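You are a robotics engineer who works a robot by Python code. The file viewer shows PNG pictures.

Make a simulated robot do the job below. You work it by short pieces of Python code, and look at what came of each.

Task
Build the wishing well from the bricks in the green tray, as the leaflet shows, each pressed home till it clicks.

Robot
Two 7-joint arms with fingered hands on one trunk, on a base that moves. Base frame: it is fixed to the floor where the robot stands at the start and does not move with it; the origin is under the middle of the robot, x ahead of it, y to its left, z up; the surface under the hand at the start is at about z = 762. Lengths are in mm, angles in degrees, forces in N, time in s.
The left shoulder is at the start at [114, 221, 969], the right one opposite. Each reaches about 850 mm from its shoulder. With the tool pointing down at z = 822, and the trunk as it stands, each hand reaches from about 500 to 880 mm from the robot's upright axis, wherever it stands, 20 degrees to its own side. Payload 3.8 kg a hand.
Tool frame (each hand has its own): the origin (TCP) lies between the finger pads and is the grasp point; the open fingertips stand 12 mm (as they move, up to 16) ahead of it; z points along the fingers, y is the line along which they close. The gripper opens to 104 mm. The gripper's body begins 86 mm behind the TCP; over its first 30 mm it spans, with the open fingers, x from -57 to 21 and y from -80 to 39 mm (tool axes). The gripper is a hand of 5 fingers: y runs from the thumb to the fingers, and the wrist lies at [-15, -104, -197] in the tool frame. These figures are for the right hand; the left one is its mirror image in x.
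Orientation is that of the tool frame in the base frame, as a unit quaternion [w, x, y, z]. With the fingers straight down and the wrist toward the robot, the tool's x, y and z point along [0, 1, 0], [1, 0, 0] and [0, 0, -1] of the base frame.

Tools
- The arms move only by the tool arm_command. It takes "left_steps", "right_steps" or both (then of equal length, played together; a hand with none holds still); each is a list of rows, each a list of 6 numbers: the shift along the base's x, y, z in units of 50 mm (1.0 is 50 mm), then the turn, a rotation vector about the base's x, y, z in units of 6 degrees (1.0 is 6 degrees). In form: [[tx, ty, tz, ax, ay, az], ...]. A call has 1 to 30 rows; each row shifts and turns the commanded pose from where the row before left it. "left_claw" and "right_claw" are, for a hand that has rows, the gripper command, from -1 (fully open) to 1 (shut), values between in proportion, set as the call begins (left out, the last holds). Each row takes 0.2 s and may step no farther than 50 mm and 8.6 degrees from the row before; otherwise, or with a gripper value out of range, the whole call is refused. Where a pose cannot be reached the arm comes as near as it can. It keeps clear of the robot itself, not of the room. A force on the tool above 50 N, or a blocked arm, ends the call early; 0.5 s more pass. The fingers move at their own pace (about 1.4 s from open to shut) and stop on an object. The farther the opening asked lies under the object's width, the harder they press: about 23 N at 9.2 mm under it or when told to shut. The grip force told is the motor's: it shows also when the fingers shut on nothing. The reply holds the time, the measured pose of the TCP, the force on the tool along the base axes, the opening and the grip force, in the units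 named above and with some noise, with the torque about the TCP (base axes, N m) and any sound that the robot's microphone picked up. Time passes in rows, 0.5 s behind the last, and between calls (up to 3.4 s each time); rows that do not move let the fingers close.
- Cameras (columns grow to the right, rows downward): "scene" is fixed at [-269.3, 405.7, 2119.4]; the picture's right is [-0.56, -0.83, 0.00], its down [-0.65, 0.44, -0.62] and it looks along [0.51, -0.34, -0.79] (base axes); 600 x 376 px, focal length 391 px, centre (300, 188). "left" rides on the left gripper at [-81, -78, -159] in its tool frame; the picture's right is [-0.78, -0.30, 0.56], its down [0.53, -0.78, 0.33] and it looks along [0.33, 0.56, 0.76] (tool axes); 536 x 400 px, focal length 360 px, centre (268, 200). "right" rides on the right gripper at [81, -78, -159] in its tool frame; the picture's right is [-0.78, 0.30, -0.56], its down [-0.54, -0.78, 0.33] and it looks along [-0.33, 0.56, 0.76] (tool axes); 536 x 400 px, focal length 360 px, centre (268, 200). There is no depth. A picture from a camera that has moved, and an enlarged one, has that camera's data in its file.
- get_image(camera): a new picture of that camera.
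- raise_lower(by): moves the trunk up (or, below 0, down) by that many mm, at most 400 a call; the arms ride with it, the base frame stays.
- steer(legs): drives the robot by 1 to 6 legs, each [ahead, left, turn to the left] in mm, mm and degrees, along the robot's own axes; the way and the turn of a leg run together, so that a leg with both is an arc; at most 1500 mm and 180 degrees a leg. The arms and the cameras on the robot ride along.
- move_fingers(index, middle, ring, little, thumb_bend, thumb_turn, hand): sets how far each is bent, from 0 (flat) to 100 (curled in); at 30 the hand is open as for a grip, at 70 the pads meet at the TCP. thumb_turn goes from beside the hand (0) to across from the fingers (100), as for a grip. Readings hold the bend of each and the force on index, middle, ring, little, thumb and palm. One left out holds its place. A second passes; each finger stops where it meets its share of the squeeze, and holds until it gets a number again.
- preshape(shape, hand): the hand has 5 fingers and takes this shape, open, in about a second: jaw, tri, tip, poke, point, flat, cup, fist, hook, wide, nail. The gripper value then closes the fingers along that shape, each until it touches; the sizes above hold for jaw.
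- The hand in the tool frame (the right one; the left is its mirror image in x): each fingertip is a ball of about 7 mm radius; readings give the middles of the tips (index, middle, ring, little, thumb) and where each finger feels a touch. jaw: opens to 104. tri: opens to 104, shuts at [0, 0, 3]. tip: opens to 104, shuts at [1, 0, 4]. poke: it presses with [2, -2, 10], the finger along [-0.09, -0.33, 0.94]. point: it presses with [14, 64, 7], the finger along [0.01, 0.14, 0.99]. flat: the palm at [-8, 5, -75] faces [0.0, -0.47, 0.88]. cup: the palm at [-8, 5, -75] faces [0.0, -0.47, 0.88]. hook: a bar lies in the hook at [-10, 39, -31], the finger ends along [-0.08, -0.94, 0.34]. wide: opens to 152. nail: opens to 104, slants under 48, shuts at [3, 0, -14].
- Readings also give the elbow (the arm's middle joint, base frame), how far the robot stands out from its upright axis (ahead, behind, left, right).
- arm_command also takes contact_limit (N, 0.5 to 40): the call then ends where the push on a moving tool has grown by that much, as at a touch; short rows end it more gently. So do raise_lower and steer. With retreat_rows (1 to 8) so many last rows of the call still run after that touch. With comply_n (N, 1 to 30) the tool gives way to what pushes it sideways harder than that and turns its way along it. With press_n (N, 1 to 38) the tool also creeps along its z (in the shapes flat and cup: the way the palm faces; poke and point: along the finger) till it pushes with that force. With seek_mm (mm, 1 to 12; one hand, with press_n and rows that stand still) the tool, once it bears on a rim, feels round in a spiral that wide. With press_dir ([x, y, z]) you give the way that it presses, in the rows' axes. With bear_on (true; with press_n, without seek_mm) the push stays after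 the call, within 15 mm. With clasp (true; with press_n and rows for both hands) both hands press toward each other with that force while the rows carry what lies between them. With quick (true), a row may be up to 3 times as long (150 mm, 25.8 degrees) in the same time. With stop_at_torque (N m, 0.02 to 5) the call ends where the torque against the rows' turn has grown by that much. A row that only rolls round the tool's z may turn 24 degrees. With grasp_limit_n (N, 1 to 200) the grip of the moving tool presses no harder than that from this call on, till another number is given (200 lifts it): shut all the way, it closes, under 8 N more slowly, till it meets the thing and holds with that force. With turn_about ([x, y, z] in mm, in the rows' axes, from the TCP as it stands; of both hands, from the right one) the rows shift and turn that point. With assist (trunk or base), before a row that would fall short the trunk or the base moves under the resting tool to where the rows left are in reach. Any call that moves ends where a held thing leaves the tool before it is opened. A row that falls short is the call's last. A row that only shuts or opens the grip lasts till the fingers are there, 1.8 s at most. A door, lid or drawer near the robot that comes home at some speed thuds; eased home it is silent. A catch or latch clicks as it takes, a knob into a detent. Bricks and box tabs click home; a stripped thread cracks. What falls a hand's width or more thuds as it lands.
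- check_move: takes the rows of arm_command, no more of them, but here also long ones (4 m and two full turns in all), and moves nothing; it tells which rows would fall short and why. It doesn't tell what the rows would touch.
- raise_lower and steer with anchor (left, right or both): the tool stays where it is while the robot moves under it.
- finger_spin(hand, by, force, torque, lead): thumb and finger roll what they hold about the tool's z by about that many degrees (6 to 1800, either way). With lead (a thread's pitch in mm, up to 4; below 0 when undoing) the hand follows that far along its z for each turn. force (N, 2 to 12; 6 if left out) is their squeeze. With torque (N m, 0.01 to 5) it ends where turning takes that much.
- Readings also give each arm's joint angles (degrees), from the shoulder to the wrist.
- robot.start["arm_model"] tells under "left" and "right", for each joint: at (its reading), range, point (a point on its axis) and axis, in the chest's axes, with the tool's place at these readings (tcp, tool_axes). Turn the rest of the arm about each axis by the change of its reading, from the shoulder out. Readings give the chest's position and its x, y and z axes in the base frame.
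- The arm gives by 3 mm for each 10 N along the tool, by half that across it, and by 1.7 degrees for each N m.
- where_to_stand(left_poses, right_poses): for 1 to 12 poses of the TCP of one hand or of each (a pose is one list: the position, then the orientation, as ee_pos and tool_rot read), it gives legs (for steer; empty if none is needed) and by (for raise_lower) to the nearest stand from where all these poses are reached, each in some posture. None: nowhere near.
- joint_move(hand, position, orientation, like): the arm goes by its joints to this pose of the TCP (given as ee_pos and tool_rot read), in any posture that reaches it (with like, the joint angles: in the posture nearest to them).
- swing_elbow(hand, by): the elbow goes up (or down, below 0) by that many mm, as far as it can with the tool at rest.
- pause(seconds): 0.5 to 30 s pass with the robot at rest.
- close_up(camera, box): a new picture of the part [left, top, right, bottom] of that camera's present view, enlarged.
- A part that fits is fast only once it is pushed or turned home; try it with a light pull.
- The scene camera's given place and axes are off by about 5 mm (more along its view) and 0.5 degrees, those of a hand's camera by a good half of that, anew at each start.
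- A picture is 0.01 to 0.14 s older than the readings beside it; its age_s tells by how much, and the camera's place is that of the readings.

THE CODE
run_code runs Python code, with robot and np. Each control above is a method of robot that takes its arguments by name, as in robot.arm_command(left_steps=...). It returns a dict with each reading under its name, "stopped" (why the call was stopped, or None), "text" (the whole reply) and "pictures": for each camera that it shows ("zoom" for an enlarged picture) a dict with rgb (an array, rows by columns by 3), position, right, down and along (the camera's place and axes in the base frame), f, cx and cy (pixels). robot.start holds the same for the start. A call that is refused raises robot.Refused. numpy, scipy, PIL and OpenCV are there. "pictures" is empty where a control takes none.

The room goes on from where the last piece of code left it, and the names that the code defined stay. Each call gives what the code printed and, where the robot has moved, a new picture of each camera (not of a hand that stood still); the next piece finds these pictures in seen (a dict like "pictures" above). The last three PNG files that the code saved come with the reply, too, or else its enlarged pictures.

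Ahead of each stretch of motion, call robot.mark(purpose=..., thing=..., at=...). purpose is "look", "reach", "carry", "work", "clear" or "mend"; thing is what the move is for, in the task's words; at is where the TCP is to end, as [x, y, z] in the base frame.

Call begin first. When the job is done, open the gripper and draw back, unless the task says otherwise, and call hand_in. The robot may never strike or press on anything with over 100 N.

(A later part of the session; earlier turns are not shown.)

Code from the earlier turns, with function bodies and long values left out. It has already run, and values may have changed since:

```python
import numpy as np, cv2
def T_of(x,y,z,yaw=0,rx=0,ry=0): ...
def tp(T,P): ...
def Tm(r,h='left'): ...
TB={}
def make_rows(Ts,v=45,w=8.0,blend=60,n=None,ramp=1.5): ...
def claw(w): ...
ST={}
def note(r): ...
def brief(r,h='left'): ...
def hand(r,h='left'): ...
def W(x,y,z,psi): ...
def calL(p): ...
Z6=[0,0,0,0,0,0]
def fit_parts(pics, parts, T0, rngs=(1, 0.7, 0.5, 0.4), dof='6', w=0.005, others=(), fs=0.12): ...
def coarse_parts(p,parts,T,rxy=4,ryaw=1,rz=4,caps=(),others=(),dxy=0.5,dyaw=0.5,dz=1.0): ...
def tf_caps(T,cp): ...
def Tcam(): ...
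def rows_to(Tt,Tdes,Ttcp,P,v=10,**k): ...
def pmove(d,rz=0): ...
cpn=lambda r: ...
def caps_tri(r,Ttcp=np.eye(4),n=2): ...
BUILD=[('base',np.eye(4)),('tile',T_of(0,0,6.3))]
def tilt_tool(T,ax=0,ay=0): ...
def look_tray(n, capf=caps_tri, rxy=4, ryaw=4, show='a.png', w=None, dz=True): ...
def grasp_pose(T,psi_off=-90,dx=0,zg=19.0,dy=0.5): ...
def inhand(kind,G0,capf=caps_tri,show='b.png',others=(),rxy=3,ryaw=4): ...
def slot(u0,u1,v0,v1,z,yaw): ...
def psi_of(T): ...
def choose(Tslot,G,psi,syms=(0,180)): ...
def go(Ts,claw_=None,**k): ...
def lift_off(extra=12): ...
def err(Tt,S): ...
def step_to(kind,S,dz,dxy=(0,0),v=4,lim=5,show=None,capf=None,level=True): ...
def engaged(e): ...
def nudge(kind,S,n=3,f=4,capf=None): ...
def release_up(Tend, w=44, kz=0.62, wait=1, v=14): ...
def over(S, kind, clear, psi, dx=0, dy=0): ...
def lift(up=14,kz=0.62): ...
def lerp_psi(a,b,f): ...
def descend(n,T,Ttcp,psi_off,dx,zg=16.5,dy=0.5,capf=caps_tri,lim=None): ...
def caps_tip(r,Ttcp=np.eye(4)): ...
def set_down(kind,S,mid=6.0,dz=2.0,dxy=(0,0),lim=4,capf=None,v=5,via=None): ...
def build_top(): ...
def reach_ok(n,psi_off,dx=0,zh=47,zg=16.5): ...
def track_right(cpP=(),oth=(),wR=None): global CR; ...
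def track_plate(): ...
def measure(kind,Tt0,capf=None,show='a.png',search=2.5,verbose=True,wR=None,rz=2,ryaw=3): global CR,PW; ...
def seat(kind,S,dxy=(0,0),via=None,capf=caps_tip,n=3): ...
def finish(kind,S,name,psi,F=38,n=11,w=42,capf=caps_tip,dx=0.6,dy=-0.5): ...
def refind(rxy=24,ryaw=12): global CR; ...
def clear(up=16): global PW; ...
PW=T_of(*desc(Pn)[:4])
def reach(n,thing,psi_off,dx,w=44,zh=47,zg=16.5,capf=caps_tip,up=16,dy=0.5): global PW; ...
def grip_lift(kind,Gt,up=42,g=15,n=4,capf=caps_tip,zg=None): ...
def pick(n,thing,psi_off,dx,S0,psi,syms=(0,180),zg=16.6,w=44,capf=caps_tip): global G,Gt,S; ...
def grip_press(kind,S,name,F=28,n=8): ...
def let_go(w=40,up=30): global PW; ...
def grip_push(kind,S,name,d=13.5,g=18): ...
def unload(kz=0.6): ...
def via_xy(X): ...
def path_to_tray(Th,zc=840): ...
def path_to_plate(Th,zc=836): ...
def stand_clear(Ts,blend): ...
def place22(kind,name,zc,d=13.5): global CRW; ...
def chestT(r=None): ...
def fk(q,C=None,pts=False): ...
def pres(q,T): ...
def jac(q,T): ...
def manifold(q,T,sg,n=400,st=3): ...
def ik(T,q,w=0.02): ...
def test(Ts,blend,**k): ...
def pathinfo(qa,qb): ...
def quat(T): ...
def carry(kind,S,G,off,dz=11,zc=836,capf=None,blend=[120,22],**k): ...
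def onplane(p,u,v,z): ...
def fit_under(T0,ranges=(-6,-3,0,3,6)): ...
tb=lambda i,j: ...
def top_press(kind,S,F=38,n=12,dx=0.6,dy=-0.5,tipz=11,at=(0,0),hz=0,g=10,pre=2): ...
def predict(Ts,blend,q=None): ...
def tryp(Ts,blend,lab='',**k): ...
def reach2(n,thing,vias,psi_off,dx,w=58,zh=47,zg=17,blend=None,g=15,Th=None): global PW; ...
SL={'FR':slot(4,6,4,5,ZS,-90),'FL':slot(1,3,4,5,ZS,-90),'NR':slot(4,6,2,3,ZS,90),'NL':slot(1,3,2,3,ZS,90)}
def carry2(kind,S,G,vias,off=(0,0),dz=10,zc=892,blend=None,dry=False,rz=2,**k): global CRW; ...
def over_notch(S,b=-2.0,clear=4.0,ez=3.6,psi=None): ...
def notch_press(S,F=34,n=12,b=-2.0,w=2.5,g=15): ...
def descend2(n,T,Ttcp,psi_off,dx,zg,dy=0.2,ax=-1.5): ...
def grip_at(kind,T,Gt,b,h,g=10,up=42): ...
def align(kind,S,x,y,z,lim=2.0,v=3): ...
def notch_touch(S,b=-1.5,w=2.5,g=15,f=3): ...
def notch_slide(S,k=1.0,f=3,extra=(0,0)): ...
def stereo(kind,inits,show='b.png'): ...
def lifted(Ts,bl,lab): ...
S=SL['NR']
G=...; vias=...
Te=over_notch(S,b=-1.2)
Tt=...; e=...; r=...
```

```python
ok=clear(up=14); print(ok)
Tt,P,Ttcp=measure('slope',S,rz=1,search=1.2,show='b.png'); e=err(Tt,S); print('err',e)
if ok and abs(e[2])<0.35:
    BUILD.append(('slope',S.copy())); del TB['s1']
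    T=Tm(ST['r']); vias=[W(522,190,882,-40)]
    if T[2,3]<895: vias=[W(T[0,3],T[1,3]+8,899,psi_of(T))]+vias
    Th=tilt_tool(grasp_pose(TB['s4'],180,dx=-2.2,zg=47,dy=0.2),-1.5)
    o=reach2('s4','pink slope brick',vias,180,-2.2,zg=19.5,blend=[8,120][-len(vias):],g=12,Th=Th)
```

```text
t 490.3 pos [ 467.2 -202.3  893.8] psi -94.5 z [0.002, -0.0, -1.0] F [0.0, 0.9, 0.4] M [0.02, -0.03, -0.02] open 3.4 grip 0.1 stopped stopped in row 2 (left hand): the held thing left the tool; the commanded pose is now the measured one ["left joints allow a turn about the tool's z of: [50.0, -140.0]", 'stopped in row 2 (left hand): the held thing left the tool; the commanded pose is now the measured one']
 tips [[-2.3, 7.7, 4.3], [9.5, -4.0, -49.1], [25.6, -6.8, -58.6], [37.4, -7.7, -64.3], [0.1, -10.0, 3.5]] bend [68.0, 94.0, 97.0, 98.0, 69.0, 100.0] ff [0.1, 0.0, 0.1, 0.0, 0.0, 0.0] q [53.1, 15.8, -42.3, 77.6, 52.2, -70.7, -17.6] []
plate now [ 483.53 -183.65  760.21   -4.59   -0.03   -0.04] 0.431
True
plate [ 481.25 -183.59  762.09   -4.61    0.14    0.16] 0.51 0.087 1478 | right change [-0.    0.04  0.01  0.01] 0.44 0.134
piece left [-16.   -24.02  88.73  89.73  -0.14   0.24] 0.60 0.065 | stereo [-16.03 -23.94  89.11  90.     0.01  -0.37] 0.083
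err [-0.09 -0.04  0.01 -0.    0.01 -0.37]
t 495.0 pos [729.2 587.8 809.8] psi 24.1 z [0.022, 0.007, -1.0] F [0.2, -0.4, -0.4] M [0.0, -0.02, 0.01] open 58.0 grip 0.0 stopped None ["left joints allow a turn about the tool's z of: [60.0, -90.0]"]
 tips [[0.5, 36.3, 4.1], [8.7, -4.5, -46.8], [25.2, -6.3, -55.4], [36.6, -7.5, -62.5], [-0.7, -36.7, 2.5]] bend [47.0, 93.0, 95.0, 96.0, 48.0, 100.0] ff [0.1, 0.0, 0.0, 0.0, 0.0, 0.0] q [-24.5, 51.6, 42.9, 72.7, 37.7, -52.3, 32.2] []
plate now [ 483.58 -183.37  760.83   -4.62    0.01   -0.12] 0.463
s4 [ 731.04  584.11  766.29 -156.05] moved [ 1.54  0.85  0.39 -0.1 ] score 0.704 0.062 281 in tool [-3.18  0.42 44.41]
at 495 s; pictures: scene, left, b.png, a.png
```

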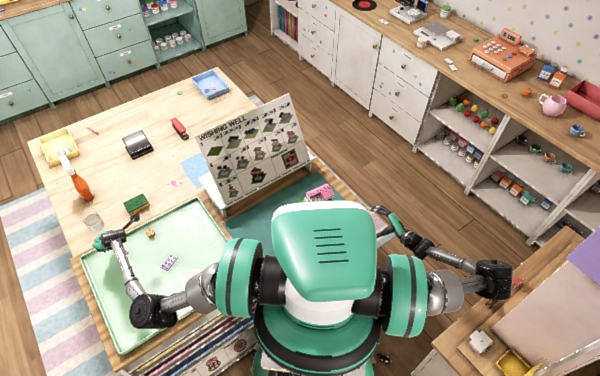

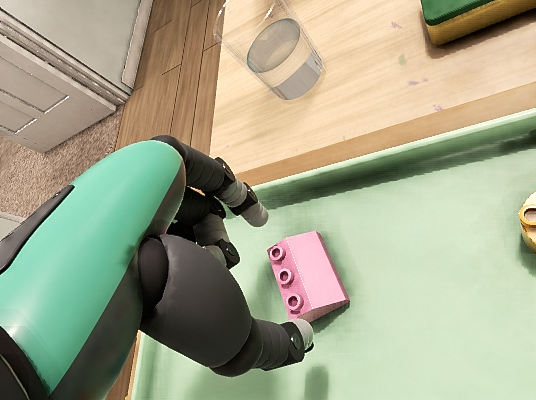

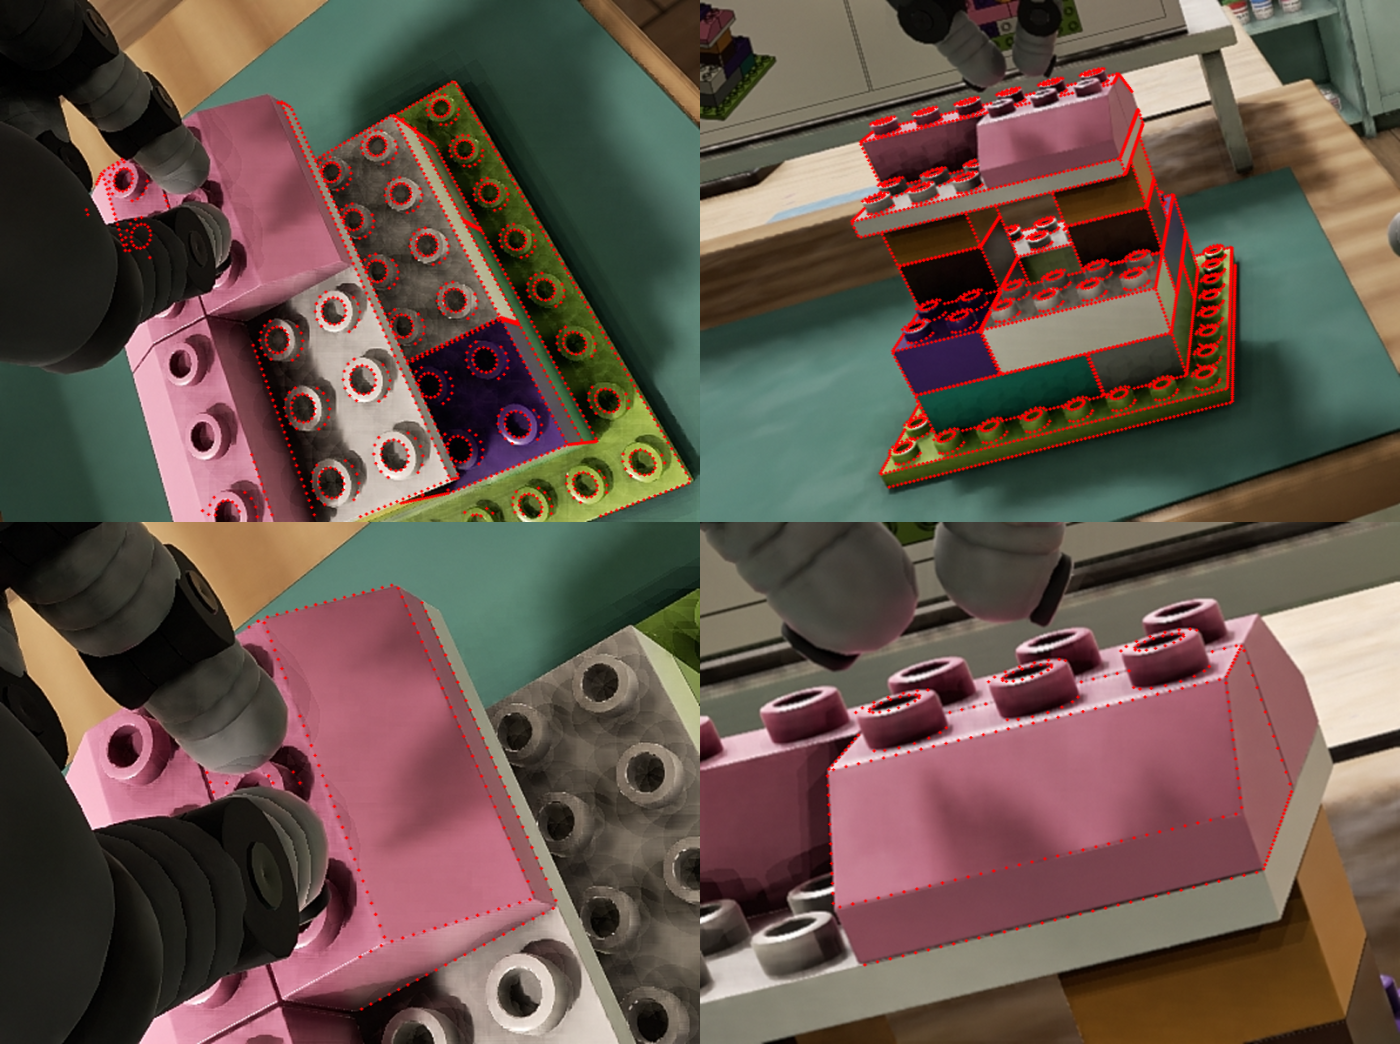

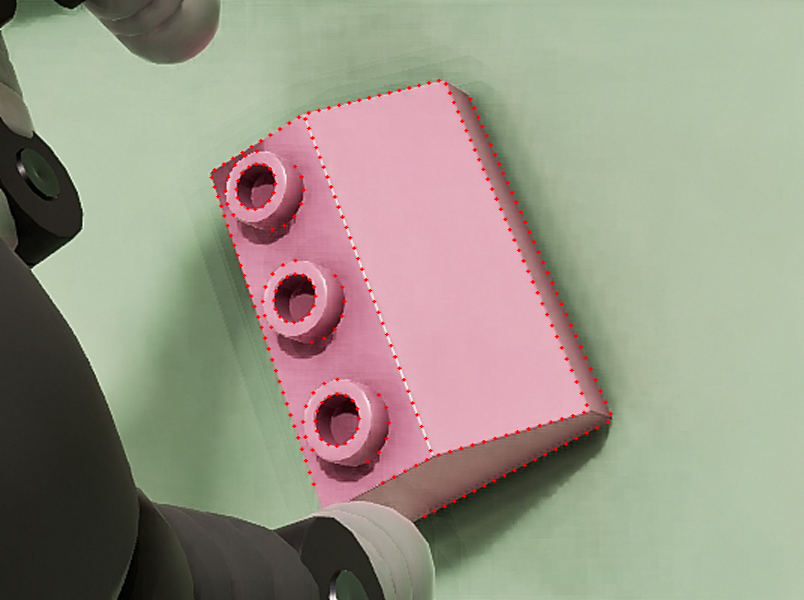

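```python
T,Ttcp,s=o; S=SL['NL']; ST['dest']=[float(x) for x in tp(PW@S,[0,-2.2,19.5+15])]
T,Ttcp,Gt,s=descend2('s4',T,Ttcp,180,-2.2,20.0)
tips=tp(np.linalg.inv(Gt),np.array(ST['r']['left_fingertips'])[[0,4]]).mean(0)
if s>0.4 and abs(tips[0])<3 and abs(tips[1]+2.2)<2.5 and 13.5<tips[2]<19 and abs(ST['r']['left_ft_force'][2])<3:
    G=grip_at('slope',T,Gt,-2.4,16.5,g=10,up=42)
    Tp=PW@S@np.linalg.inv(G); print('place at',Tp[:3,3],psi_of(Tp),Tp[:3,2])
    vias=[tilt_tool(W(520,185,892,-32),-1.5)]
    rows=carry2('slope',S,G,vias,off=(-5,5),dz=18,zc=903,blend=[120,12],dry=True)
```

```text
t 495.8 pos [730.9 585.4 787.4] psi 24.1 z [0.027, 0.016, -1.0] F [-0.1, -0.5, 0.2] M [0.01, 0.0, 0.01] open 58.0 grip 0.1 stopped None ["left joints allow a turn about the tool's z of: [60.0, -80.0]"]
s4 [ 731.97  584.9   765.43 -156.11] moved [ 0.94  0.79 -0.85 -0.06] score 0.71 0.069 266 in tool [-1.18  0.04 21.8 ]
tips in piece [[-35.74  -1.78  18.72]
 [ 37.27  -0.27  18.26]]
corr [-0.21  1.41 -1.99]
t 497.1 pos [730.1 587.6 785.1] psi 24.1 z [0.027, 0.016, -1.0] F [0.05, 0.09, -0.03] M [0.0, -0.01, 0.01] open 42.2 grip 9.7 stopped None ["left joints allow a turn about the tool's z of: [60.0, -80.0]"]
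 tips [[0.1, 26.8, 3.1], [8.8, -3.4, -50.7], [25.6, -7.2, -58.6], [36.0, -8.3, -65.2], [0.6, -30.7, 3.4]] bend [54.0, 95.0, 97.0, 98.0, 54.0, 100.0] ff [8.7, 0.0, 0.0, 0.1, 8.7, 0.0] q [-22.1, 50.9, 39.1, 69.6, 36.0, -48.6, 32.9] [('left_touch', [[-0.9, 22.1, 4.3], None, None, None, [-0.2, -25.7, 2.6]])]
t 498.1 pos [730.  585.7 827.6] psi 24.1 z [0.028, 0.018, -0.999] F [-0.6, -0.3, 0.0] M [0.0, -0.01, 0.02] open 41.7 grip 10.1 stopped None ["left joints allow a turn about the tool's z of: [70.0, -90.0]"]
 tips [[0.1, 26.8, 3.1], [7.7, -3.6, -58.6], [24.7, -4.5, -65.3], [36.9, -6.0, -69.9], [0.6, -30.7, 3.4]] bend [54.0, 100.0, 100.0, 100.0, 54.0, 100.0] ff [9.5, 0.2, 0.0, 0.0, 9.6, 0.0] q [-25.6, 51.8, 45.2, 75.2, 37.3, -54.5, 32.4] [('left_touch', [[-0.5, 23.5, 3.9], None, None, None, [-0.2, -25.1, 3.4]])]
in hand [ -3.09   1.55 -19.14  89.59   1.4    0.49] score 0.658 0.061 243 [0.16 0.13 0.24 0.26 0.24 0.16]
tips in piece [[-27.92  -3.25  16.76]
 [ 29.55  -3.34  15.06]]
place at [ 472.46 -159.55  869.13] -94.21459019591266 [ 0.01 -0.02 -1.  ]
 21 stand 52 every row is in reach
at 498 s; pictures: scene, left, a.png, b.png
```

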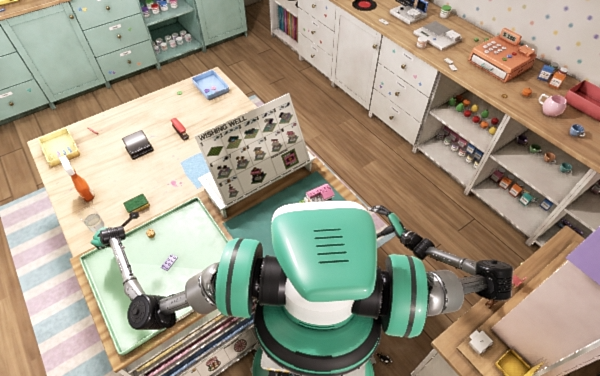

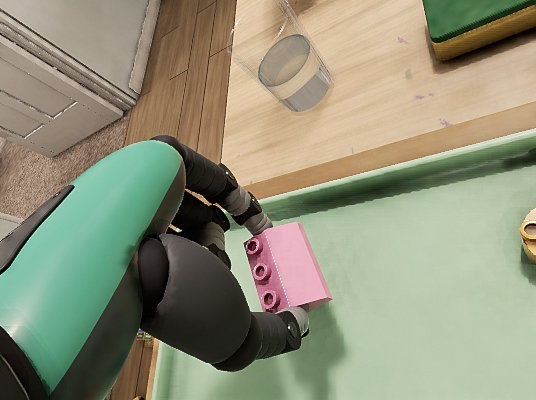

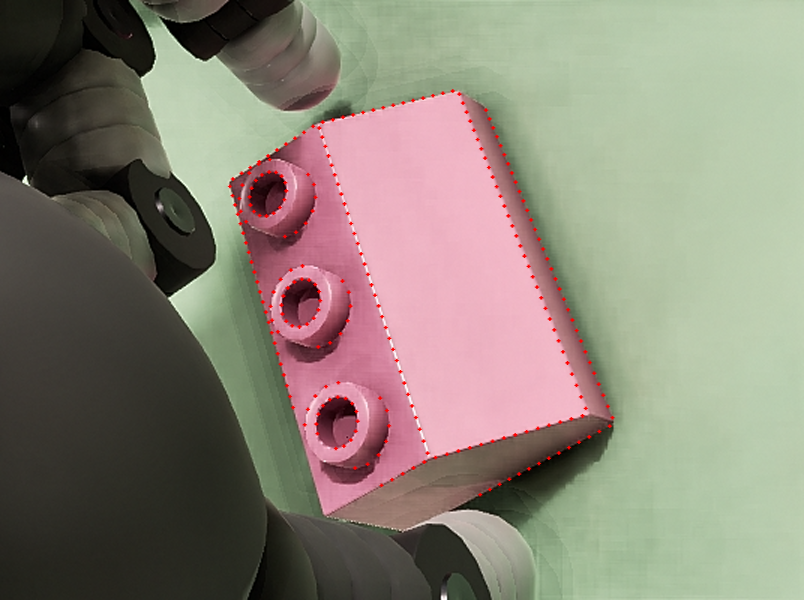

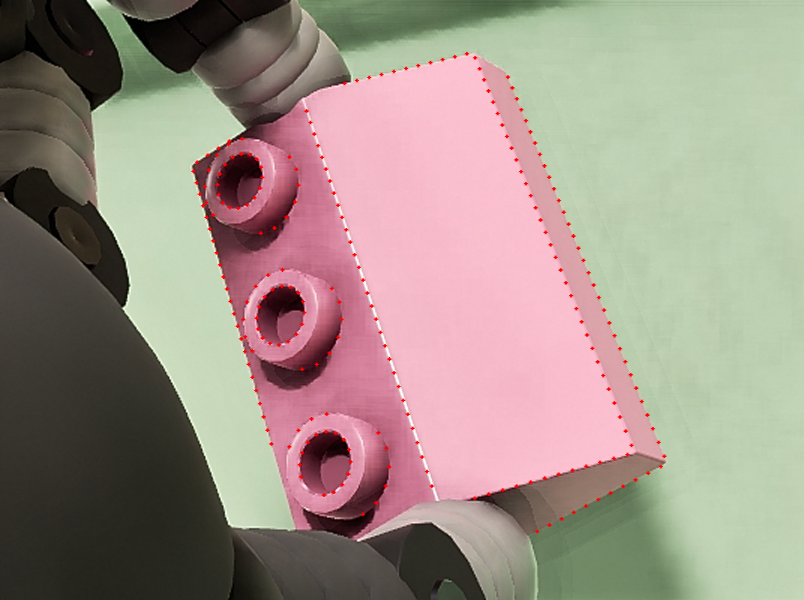

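```python
e=carry2('slope',S,G,vias,off=(-5,5),dz=18,zc=903,blend=[120,12])
print('tips in piece',tp(np.linalg.inv(ST['P']@ST['Tt']),np.array(ST['r']['left_fingertips'])[[0,4]]))
```

```text
t 502.8 pos [ 468.5 -150.2  888.6] psi -94.1 z [0.007, -0.024, -1.0] F [-0.2, 0.5, 0.1] M [0.01, 0.0, -0.04] open 41.2 grip 10.1 stopped None ["left joints allow a turn about the tool's z of: [80.0, -130.0]"]
 tips [[0.1, 26.8, 3.1], [7.7, -3.6, -58.6], [25.4, -4.0, -65.9], [36.9, -6.0, -69.9], [0.6, -30.7, 3.4]] bend [54.0, 100.0, 100.0, 100.0, 54.0, 100.0] ff [9.3, 0.1, 0.0, 0.0, 9.3, 0.0] q [46.9, 25.5, -41.6, 89.7, 55.0, -69.2, -15.7] [('left_touch', [[-0.1, 23.6, 4.8], None, None, None, [0.0, -25.3, 3.0]])]
elbow [407.5, 264.0, 1008.6]
plate [ 483.02 -183.9   762.2    -4.58    0.15    0.07] 0.52 0.100 1871 | right change [ 0.04 -0.18 -0.04  0.03] 0.44 0.134
piece left [-19.86  31.61 106.33  90.07   0.16  -0.15] 0.55 0.065 | stereo [-19.73  31.27 106.    90.09  -0.07   0.03] 0.087
err [-3.79  7.37 16.9   0.09 -0.07  0.03] True in hand [ -3.19   1.34 -19.23  89.66   1.34   0.46]
tips in piece [[-27.73  -3.32  16.81]
 [ 29.74  -3.49  15.16]]
at 503 s; pictures: scene, left, a.png
```

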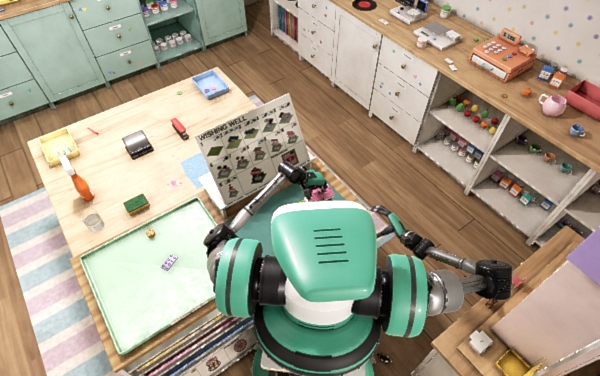

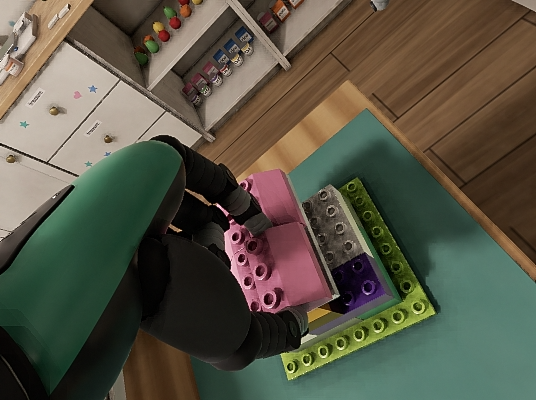

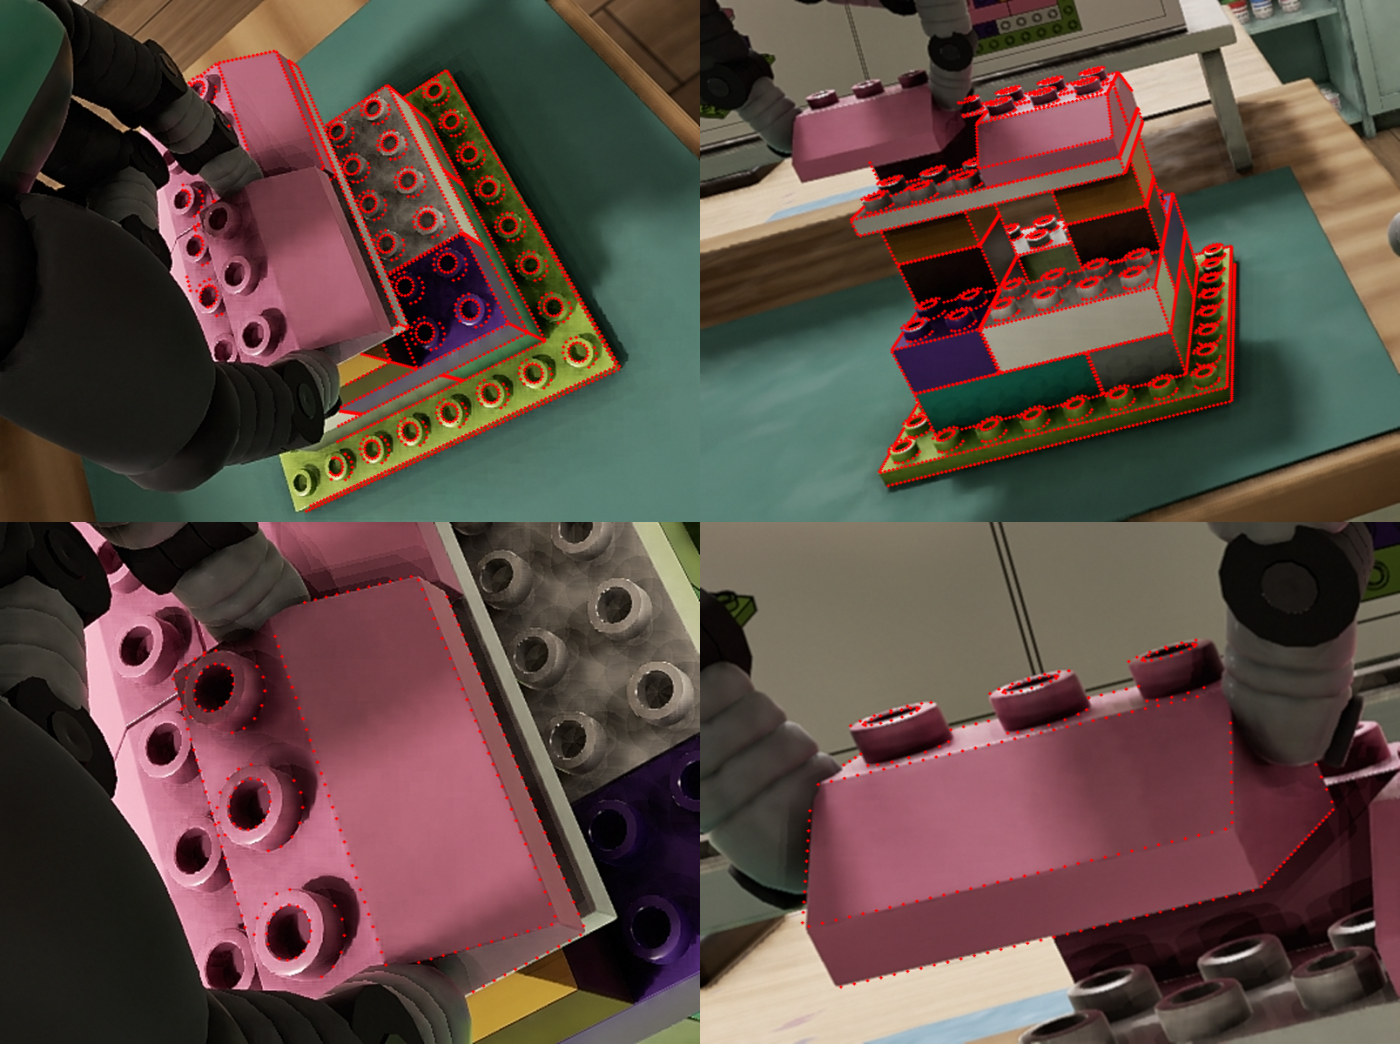

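```python
e=align('slope',S,-0.6,0.6,15.8,lim=3,v=4)
```

```text
t 503.5 pos [ 471.6 -159.2  885.3] psi -94.7 z [0.005, -0.024, -1.0] F [-1.2, 0.7, 0.5] M [-0.03, 0.01, -0.03] open 41.2 grip 10.3 stopped None ["left joints allow a turn about the tool's z of: [80.0, -130.0]"]
 tips [[-1.2, 26.2, 4.5], [7.7, -3.6, -58.6], [25.4, -4.0, -65.9], [36.9, -6.0, -69.9], [0.6, -30.7, 3.4]] bend [55.0, 100.0, 100.0, 100.0, 53.0, 100.0] ff [11.4, 0.1, 0.1, 0.0, 10.2, 0.0] q [47.8, 24.3, -41.8, 87.3, 55.3, -68.9, -17.1] [('left_touch', [[-0.2, 23.1, 3.2], None, None, None, [0.3, -26.0, 2.9]])]
plate [ 482.72 -184.78  762.61   -4.49    0.13    0.  ] 0.53 0.102 1880 | right change [ 0.02  0.33 -0.07  0.03] 0.45 0.132
piece left [-17.42  25.06 103.89  89.31  -0.46   0.1 ] 0.51 0.068 | stereo [-17.4   25.03 103.92  89.36  -0.5   -0.02] 0.083
err [-1.46  1.12 14.82 -0.64 -0.5  -0.02] True
tips in piece [[-27.68  -2.18  15.17]
 [ 29.25  -3.44  15.34]]
at 504 s; pictures: scene, left, a.png
```

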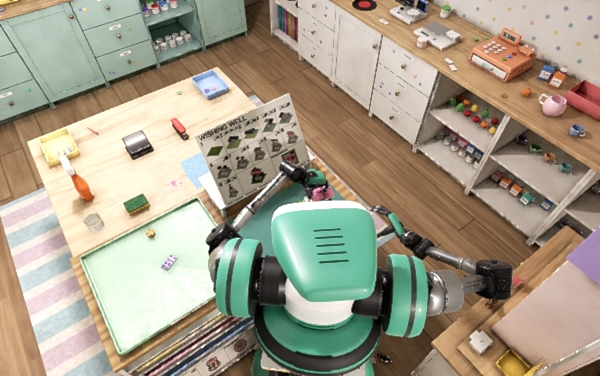

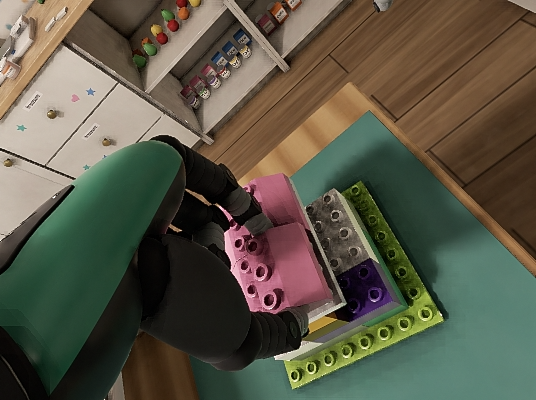

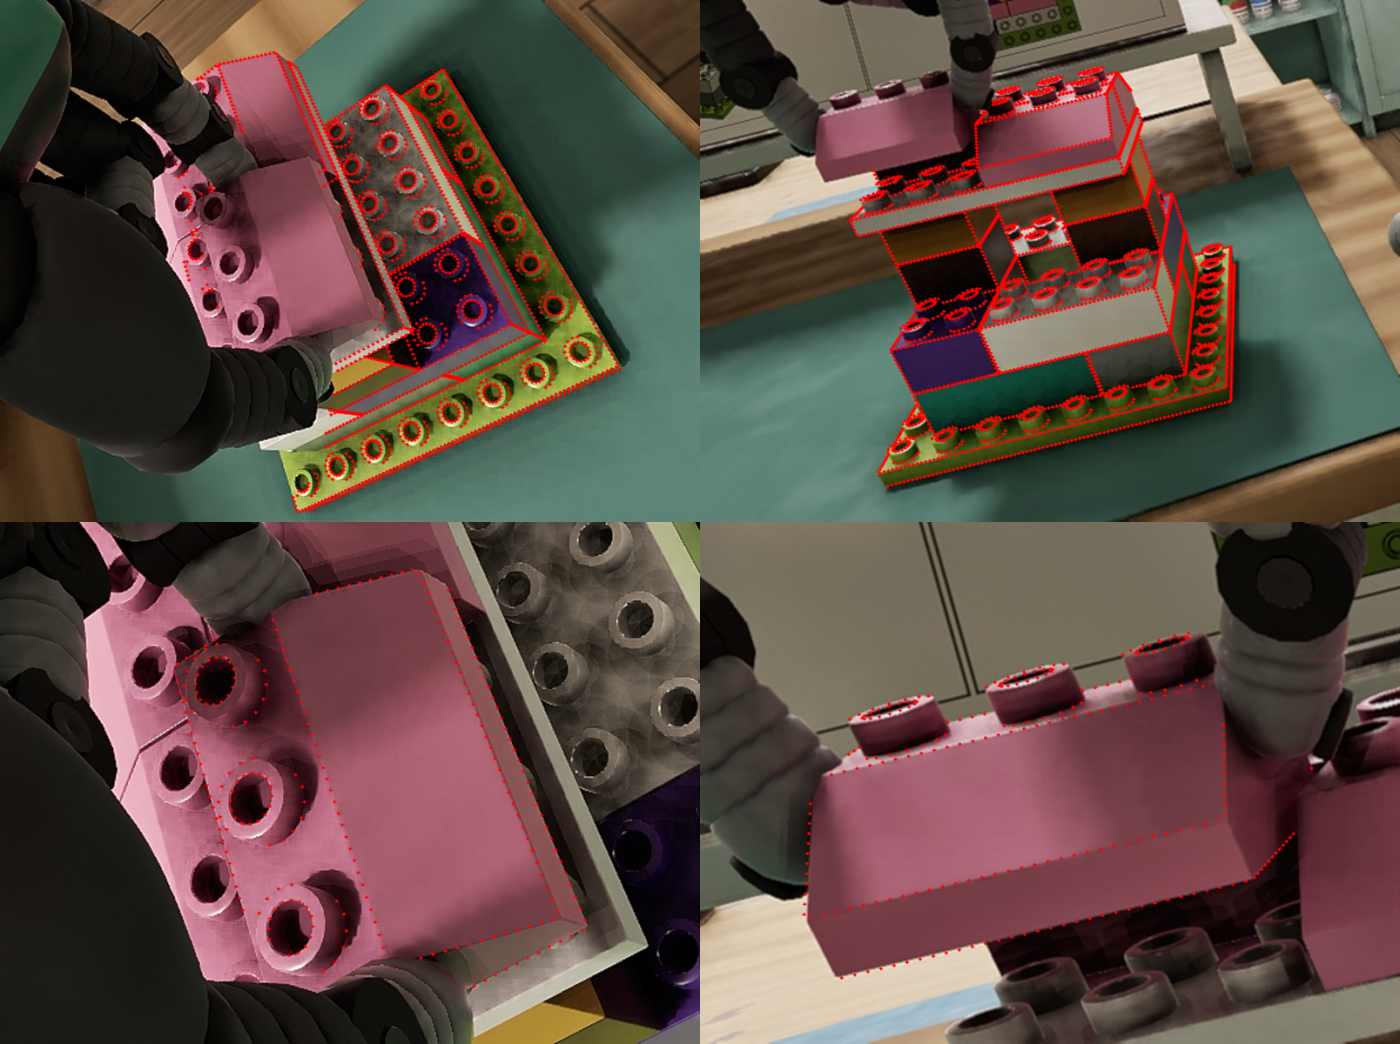

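```python
e=align('slope',S,-0.4,0.4,16.1,lim=4,v=3)
```

```text
t 504.2 pos [ 472.2 -160.   886.6] psi -94.0 z [0.012, -0.012, -1.0] F [0.5, -0.1, -0.2] M [0.03, 0.03, -0.02] open 41.2 grip 9.9 stopped None ["left joints allow a turn about the tool's z of: [80.0, -130.0]"]
 tips [[0.3, 25.9, 3.6], [7.7, -3.6, -58.6], [25.4, -4.0, -65.9], [36.9, -6.0, -69.9], [0.6, -30.7, 3.4]] bend [55.0, 100.0, 100.0, 100.0, 53.0, 100.0] ff [9.8, 0.1, 0.1, 0.0, 9.7, 0.0] q [48.3, 24.0, -42.2, 87.3, 54.2, -69.4, -15.8] [('left_touch', [[0.0, 22.1, 4.3], None, None, None, [-0.4, -24.8, 2.6]])]
plate [ 481.51 -184.67  761.64   -4.46    0.27    0.07] 0.54 0.104 1923 | right change [ 0.01 -0.27 -0.02  0.09] 0.47 0.133
piece left [-15.8   24.16 104.88  89.94   0.09  -0.22] 0.52 0.064 | stereo [-15.87  24.26 105.11  90.01   0.11  -0.37] 0.083
err [ 0.06  0.35 16.01  0.01  0.11 -0.37] True
tips in piece [[-27.39  -3.69  15.99]
 [ 29.21  -3.51  15.2 ]]
at 504 s; pictures: scene, a.png
```

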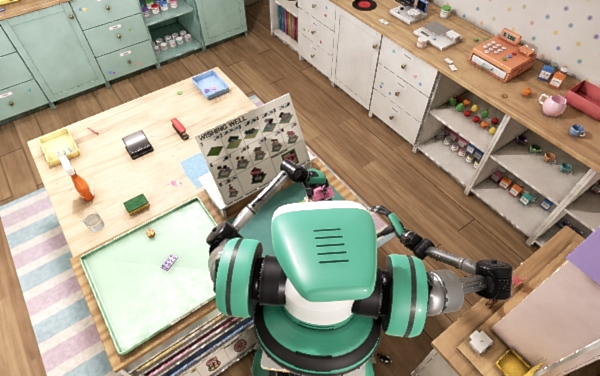

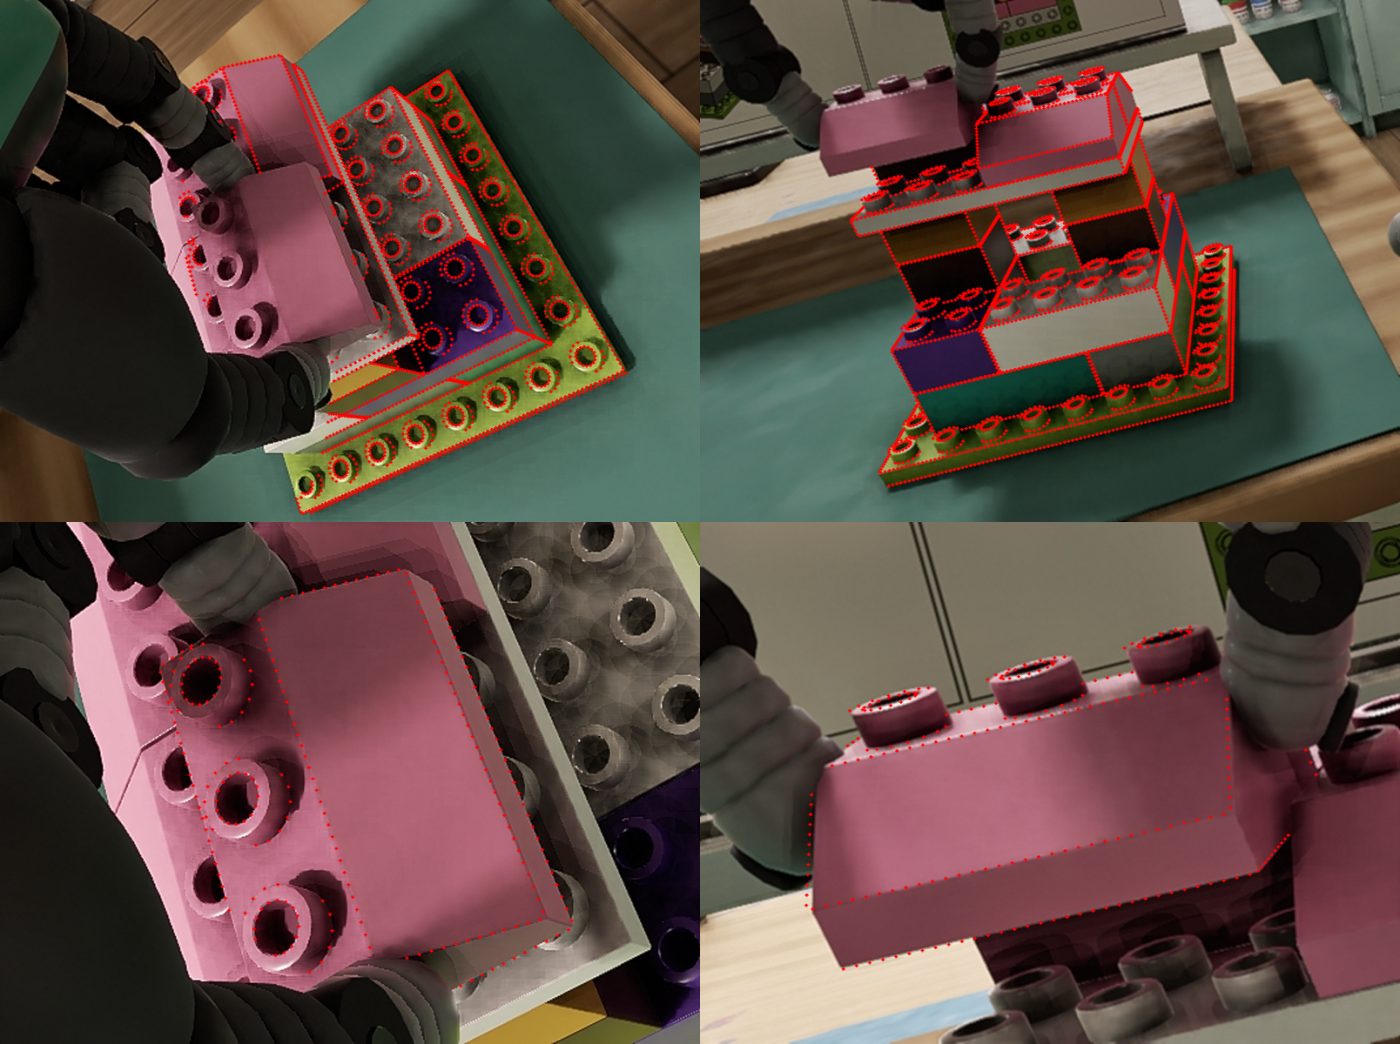

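```python
r=note(robot.arm_command(left_steps=[Z6],left_claw=claw(53))); brief(r); hand(r)
Tt,P,Ttcp=measure('slope',T_of(-1,1,4.0)@S,search=4,ryaw=6,rz=1); e=err(Tt,S); print('err',e,ST['ok'],engaged(e))
Tt=stereo('slope',[Tt,T_of(0,0,3.4)@S,T_of(e[0],e[1],4.05,0)@S]); e=err(Tt,S); print(e,engaged(e))
```

```text
t 505.7 pos [ 472.1 -160.   886.7] psi -94.0 z [0.012, -0.012, -1.0] F [0.08, 0.17, -0.06] M [0.0, -0.02, -0.01] open 53.2 grip 0.1 stopped None ["left joints allow a turn about the tool's z of: [80.0, -130.0]"]
 tips [[-0.9, 32.7, 4.0], [8.0, -4.0, -47.7], [25.4, -8.0, -57.3], [37.4, -8.2, -62.4], [0.0, -35.1, 3.3]] bend [49.0, 94.0, 97.0, 97.0, 49.0, 100.0] ff [0.0, 0.0, 0.0, 0.0, 0.0, 0.0] q [48.3, 24.0, -42.2, 87.3, 54.2, -69.4, -15.8] []
plate [ 481.49 -184.43  761.41   -4.55    0.21    0.12] 0.52 0.102 1972 | right change [-0.03  0.07  0.01  0.  ] 0.46 0.133
piece left [-15.9   23.97  91.93  89.77   0.96   0.88] 0.52 0.051 | stereo [-15.91  23.96  92.01  89.89   0.99   0.79] 0.078
err [ 0.03  0.05  2.91 -0.11  0.99  0.79] True True
   stereo [-15.88  23.94  92.01  89.92   0.98   0.78] 0.078 519
   stereo [-15.88  23.94  92.01  89.92   0.98   0.77] 0.078 519
   stereo [-15.88  23.94  92.01  89.92   0.98   0.77] 0.078 519
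   stereo [-15.88  23.94  92.01  89.92   0.98   0.77] 0.078 519
[ 0.05  0.04  2.91 -0.08  0.98  0.78] True
at 506 s; pictures: scene, left, a.png, b.png
```

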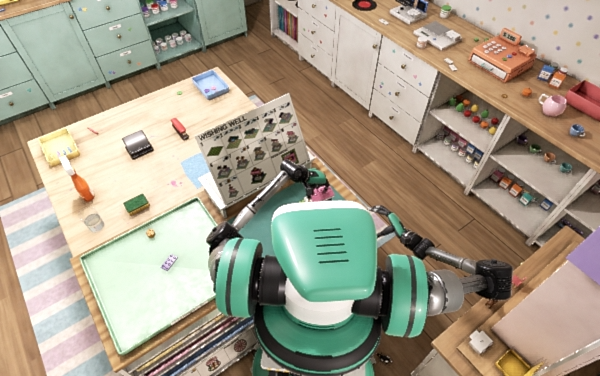

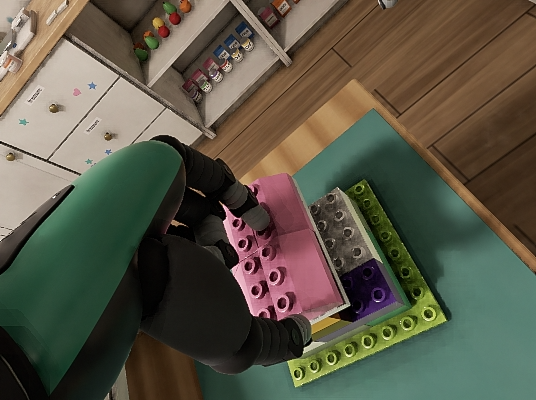

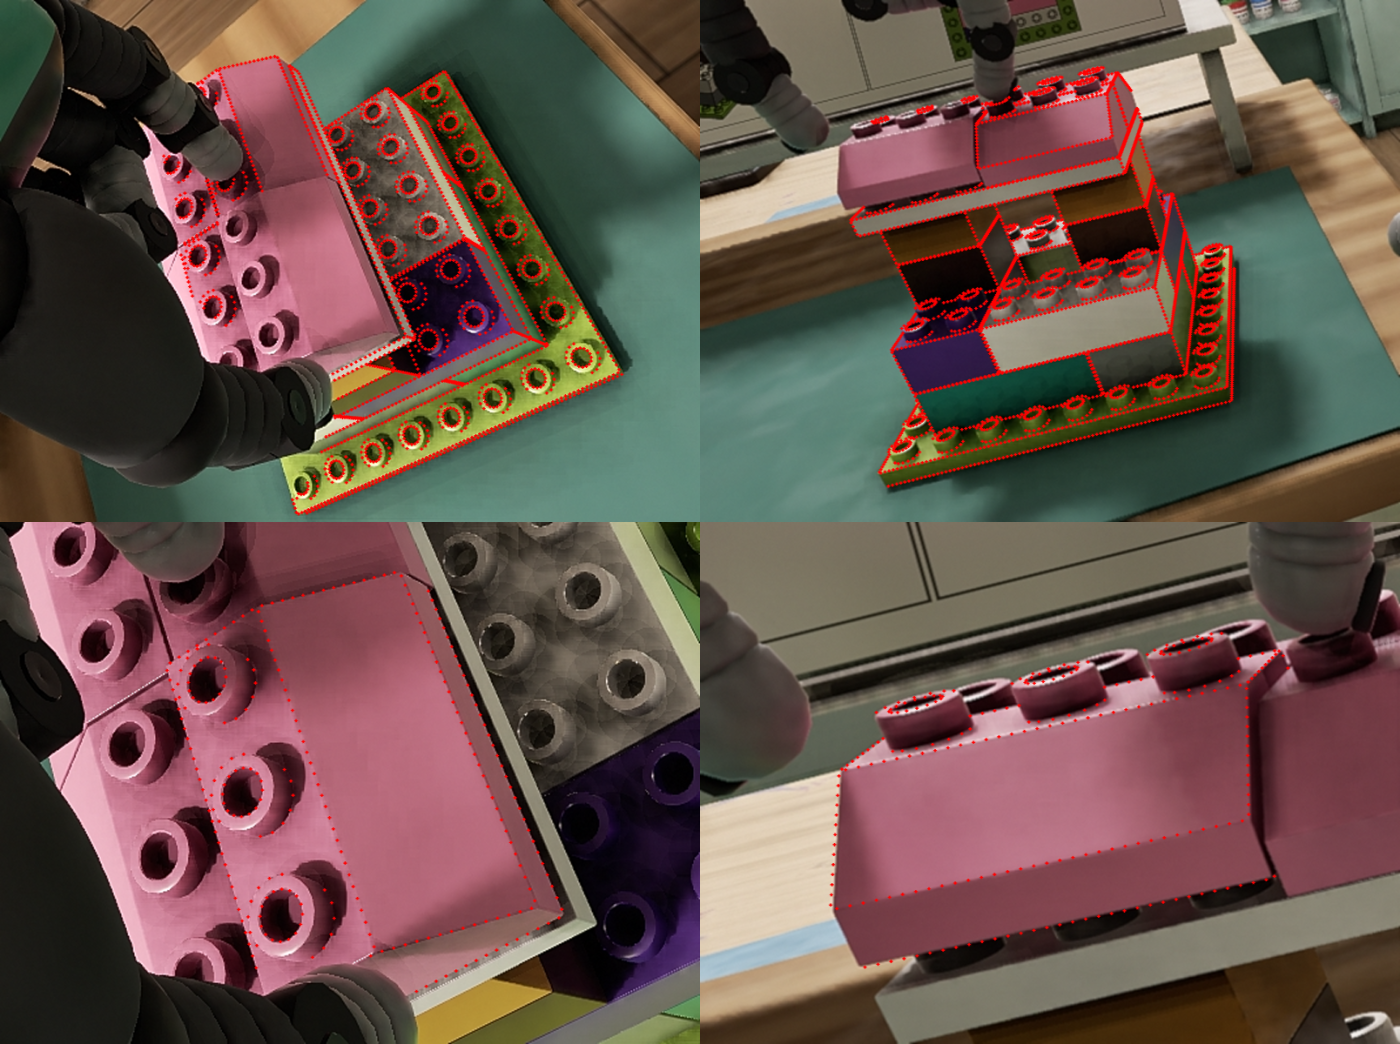

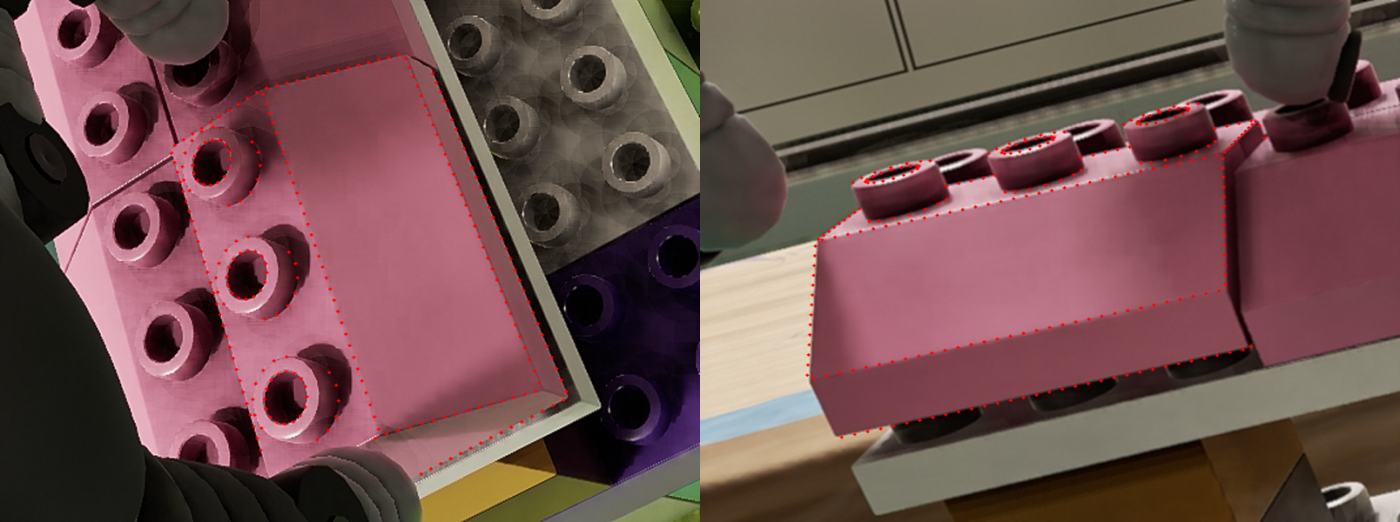

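```python
Te=over_notch(S,b=-1.6,ez=3.0,clear=3.5); Ttcp=ST['Ttcp']; Tu=Ttcp.copy(); Tu[2,3]+=0.6*(Te[2,3]-Ttcp[2,3])
robot.mark(purpose='work',thing=ST['thing'],at=[float(x) for x in Te[:3,3]-[0,0,10]])
r=note(robot.arm_command(left_steps=make_rows([Ttcp,Tu,Te],v=7,w=2,blend=3,ramp=1))); brief(r)
Tt,P,Ttcp=measure('slope',T_of(0,0,3.0)@S,search=1.2,rz=1); e=err(Tt,S); print('err',e,engaged(e))
if engaged(e) and ST['ok']:
    r=notch_press(S,F=32,n=10,b=-1.6)
    Tt,P,Ttcp=measure('slope',T_of(0,0,0.3)@S,rz=1,search=1.2); e=err(Tt,S); print('err',e)
    print('tips in piece',tp(np.linalg.inv(P@Tt),np.array(r['left_fingertips'])[[0,4]]))
```

```text
t 506.4 pos [ 470.7 -158.2  892. ] psi -94.4 z [-0.004, -0.006, -1.0] F [-0.4, -0.4, 1.1] M [-0.05, 0.01, 0.02] open 53.2 grip 0.1 stopped None ["left joints allow a turn about the tool's z of: [70.0, -130.0]"]
plate [ 483.6  -184.45  761.88   -4.51    0.28    0.03] 0.51 0.104 2027 | right change [-0.05  0.02  0.05  0.01] 0.46 0.134
piece left [-15.86  23.96  91.89  89.82   1.01   0.93] 0.55 0.051 | stereo [-15.84  23.95  91.96  89.89   1.01   0.75] 0.076
err [ 0.09  0.05  2.86 -0.11  1.01  0.75] True
t 508.7 pos [ 470.5 -158.1  891.9] psi -94.4 z [-0.004, -0.006, -1.0] F [0.08, 0.06, 0.07] M [0.02, 0.0, 0.01] open 3.6 grip 0.1 stopped None ["left joints allow a turn about the tool's z of: [70.0, -130.0]"]
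 tips [[-3.5, 5.7, 3.3], [9.6, -4.3, -50.7], [24.7, -6.6, -57.6], [35.4, -8.1, -65.0], [-1.4, -6.4, 1.8]] bend [71.0, 95.0, 97.0, 99.0, 72.0, 100.0] ff [0.1, 0.0, 0.1, 0.0, 0.0, 0.1] q [49.0, 24.0, -41.9, 87.2, 55.5, -70.9, -16.0] []
shift [ 2.36 -1.23 -6.11]
t 511.3 pos [ 472.5 -159.4  880.7] psi -94.5 z [0.001, -0.014, -1.0] F [-1.1, 6.27, 28.42] M [0.26, 0.08, -0.02] open 6.6 grip 5.4 stopped None ["left joints allow a turn about the tool's z of: [70.0, -160.0]", 'heard: click']
 tips [[-2.2, 5.0, 2.6], [9.4, -3.8, -53.0], [25.0, -5.7, -60.8], [35.9, -6.7, -66.8], [-1.1, -6.8, 2.3]] bend [71.0, 97.0, 99.0, 100.0, 68.0, 100.0] ff [6.6, 0.0, 0.0, 0.0, 31.3, 0.0] q [48.3, 23.4, -42.1, 85.2, 55.3, -68.8, -17.6] [('left_touch', [[-1.7, 2.5, 6.7], None, None, None, [-2.2, -7.1, 9.6]])]
plate [ 483.52 -183.02  762.06   -4.48    0.18   -0.06] 0.47 0.105 1916 | right change [ 2.27 -1.88 -2.41 -0.02] 0.46 0.134
piece left [-16.61  24.83  90.24  90.06   1.57   0.67] 0.76 0.061 | stereo [-15.98  23.73  89.07  89.8   -0.19  -0.45] 0.084
err [-0.05 -0.18 -0.03 -0.2  -0.19 -0.45]
tips in piece [[-5.49 -1.07 27.81]
 [ 6.32 -2.12 27.96]]
at 511 s; pictures: scene, left, a.png
```

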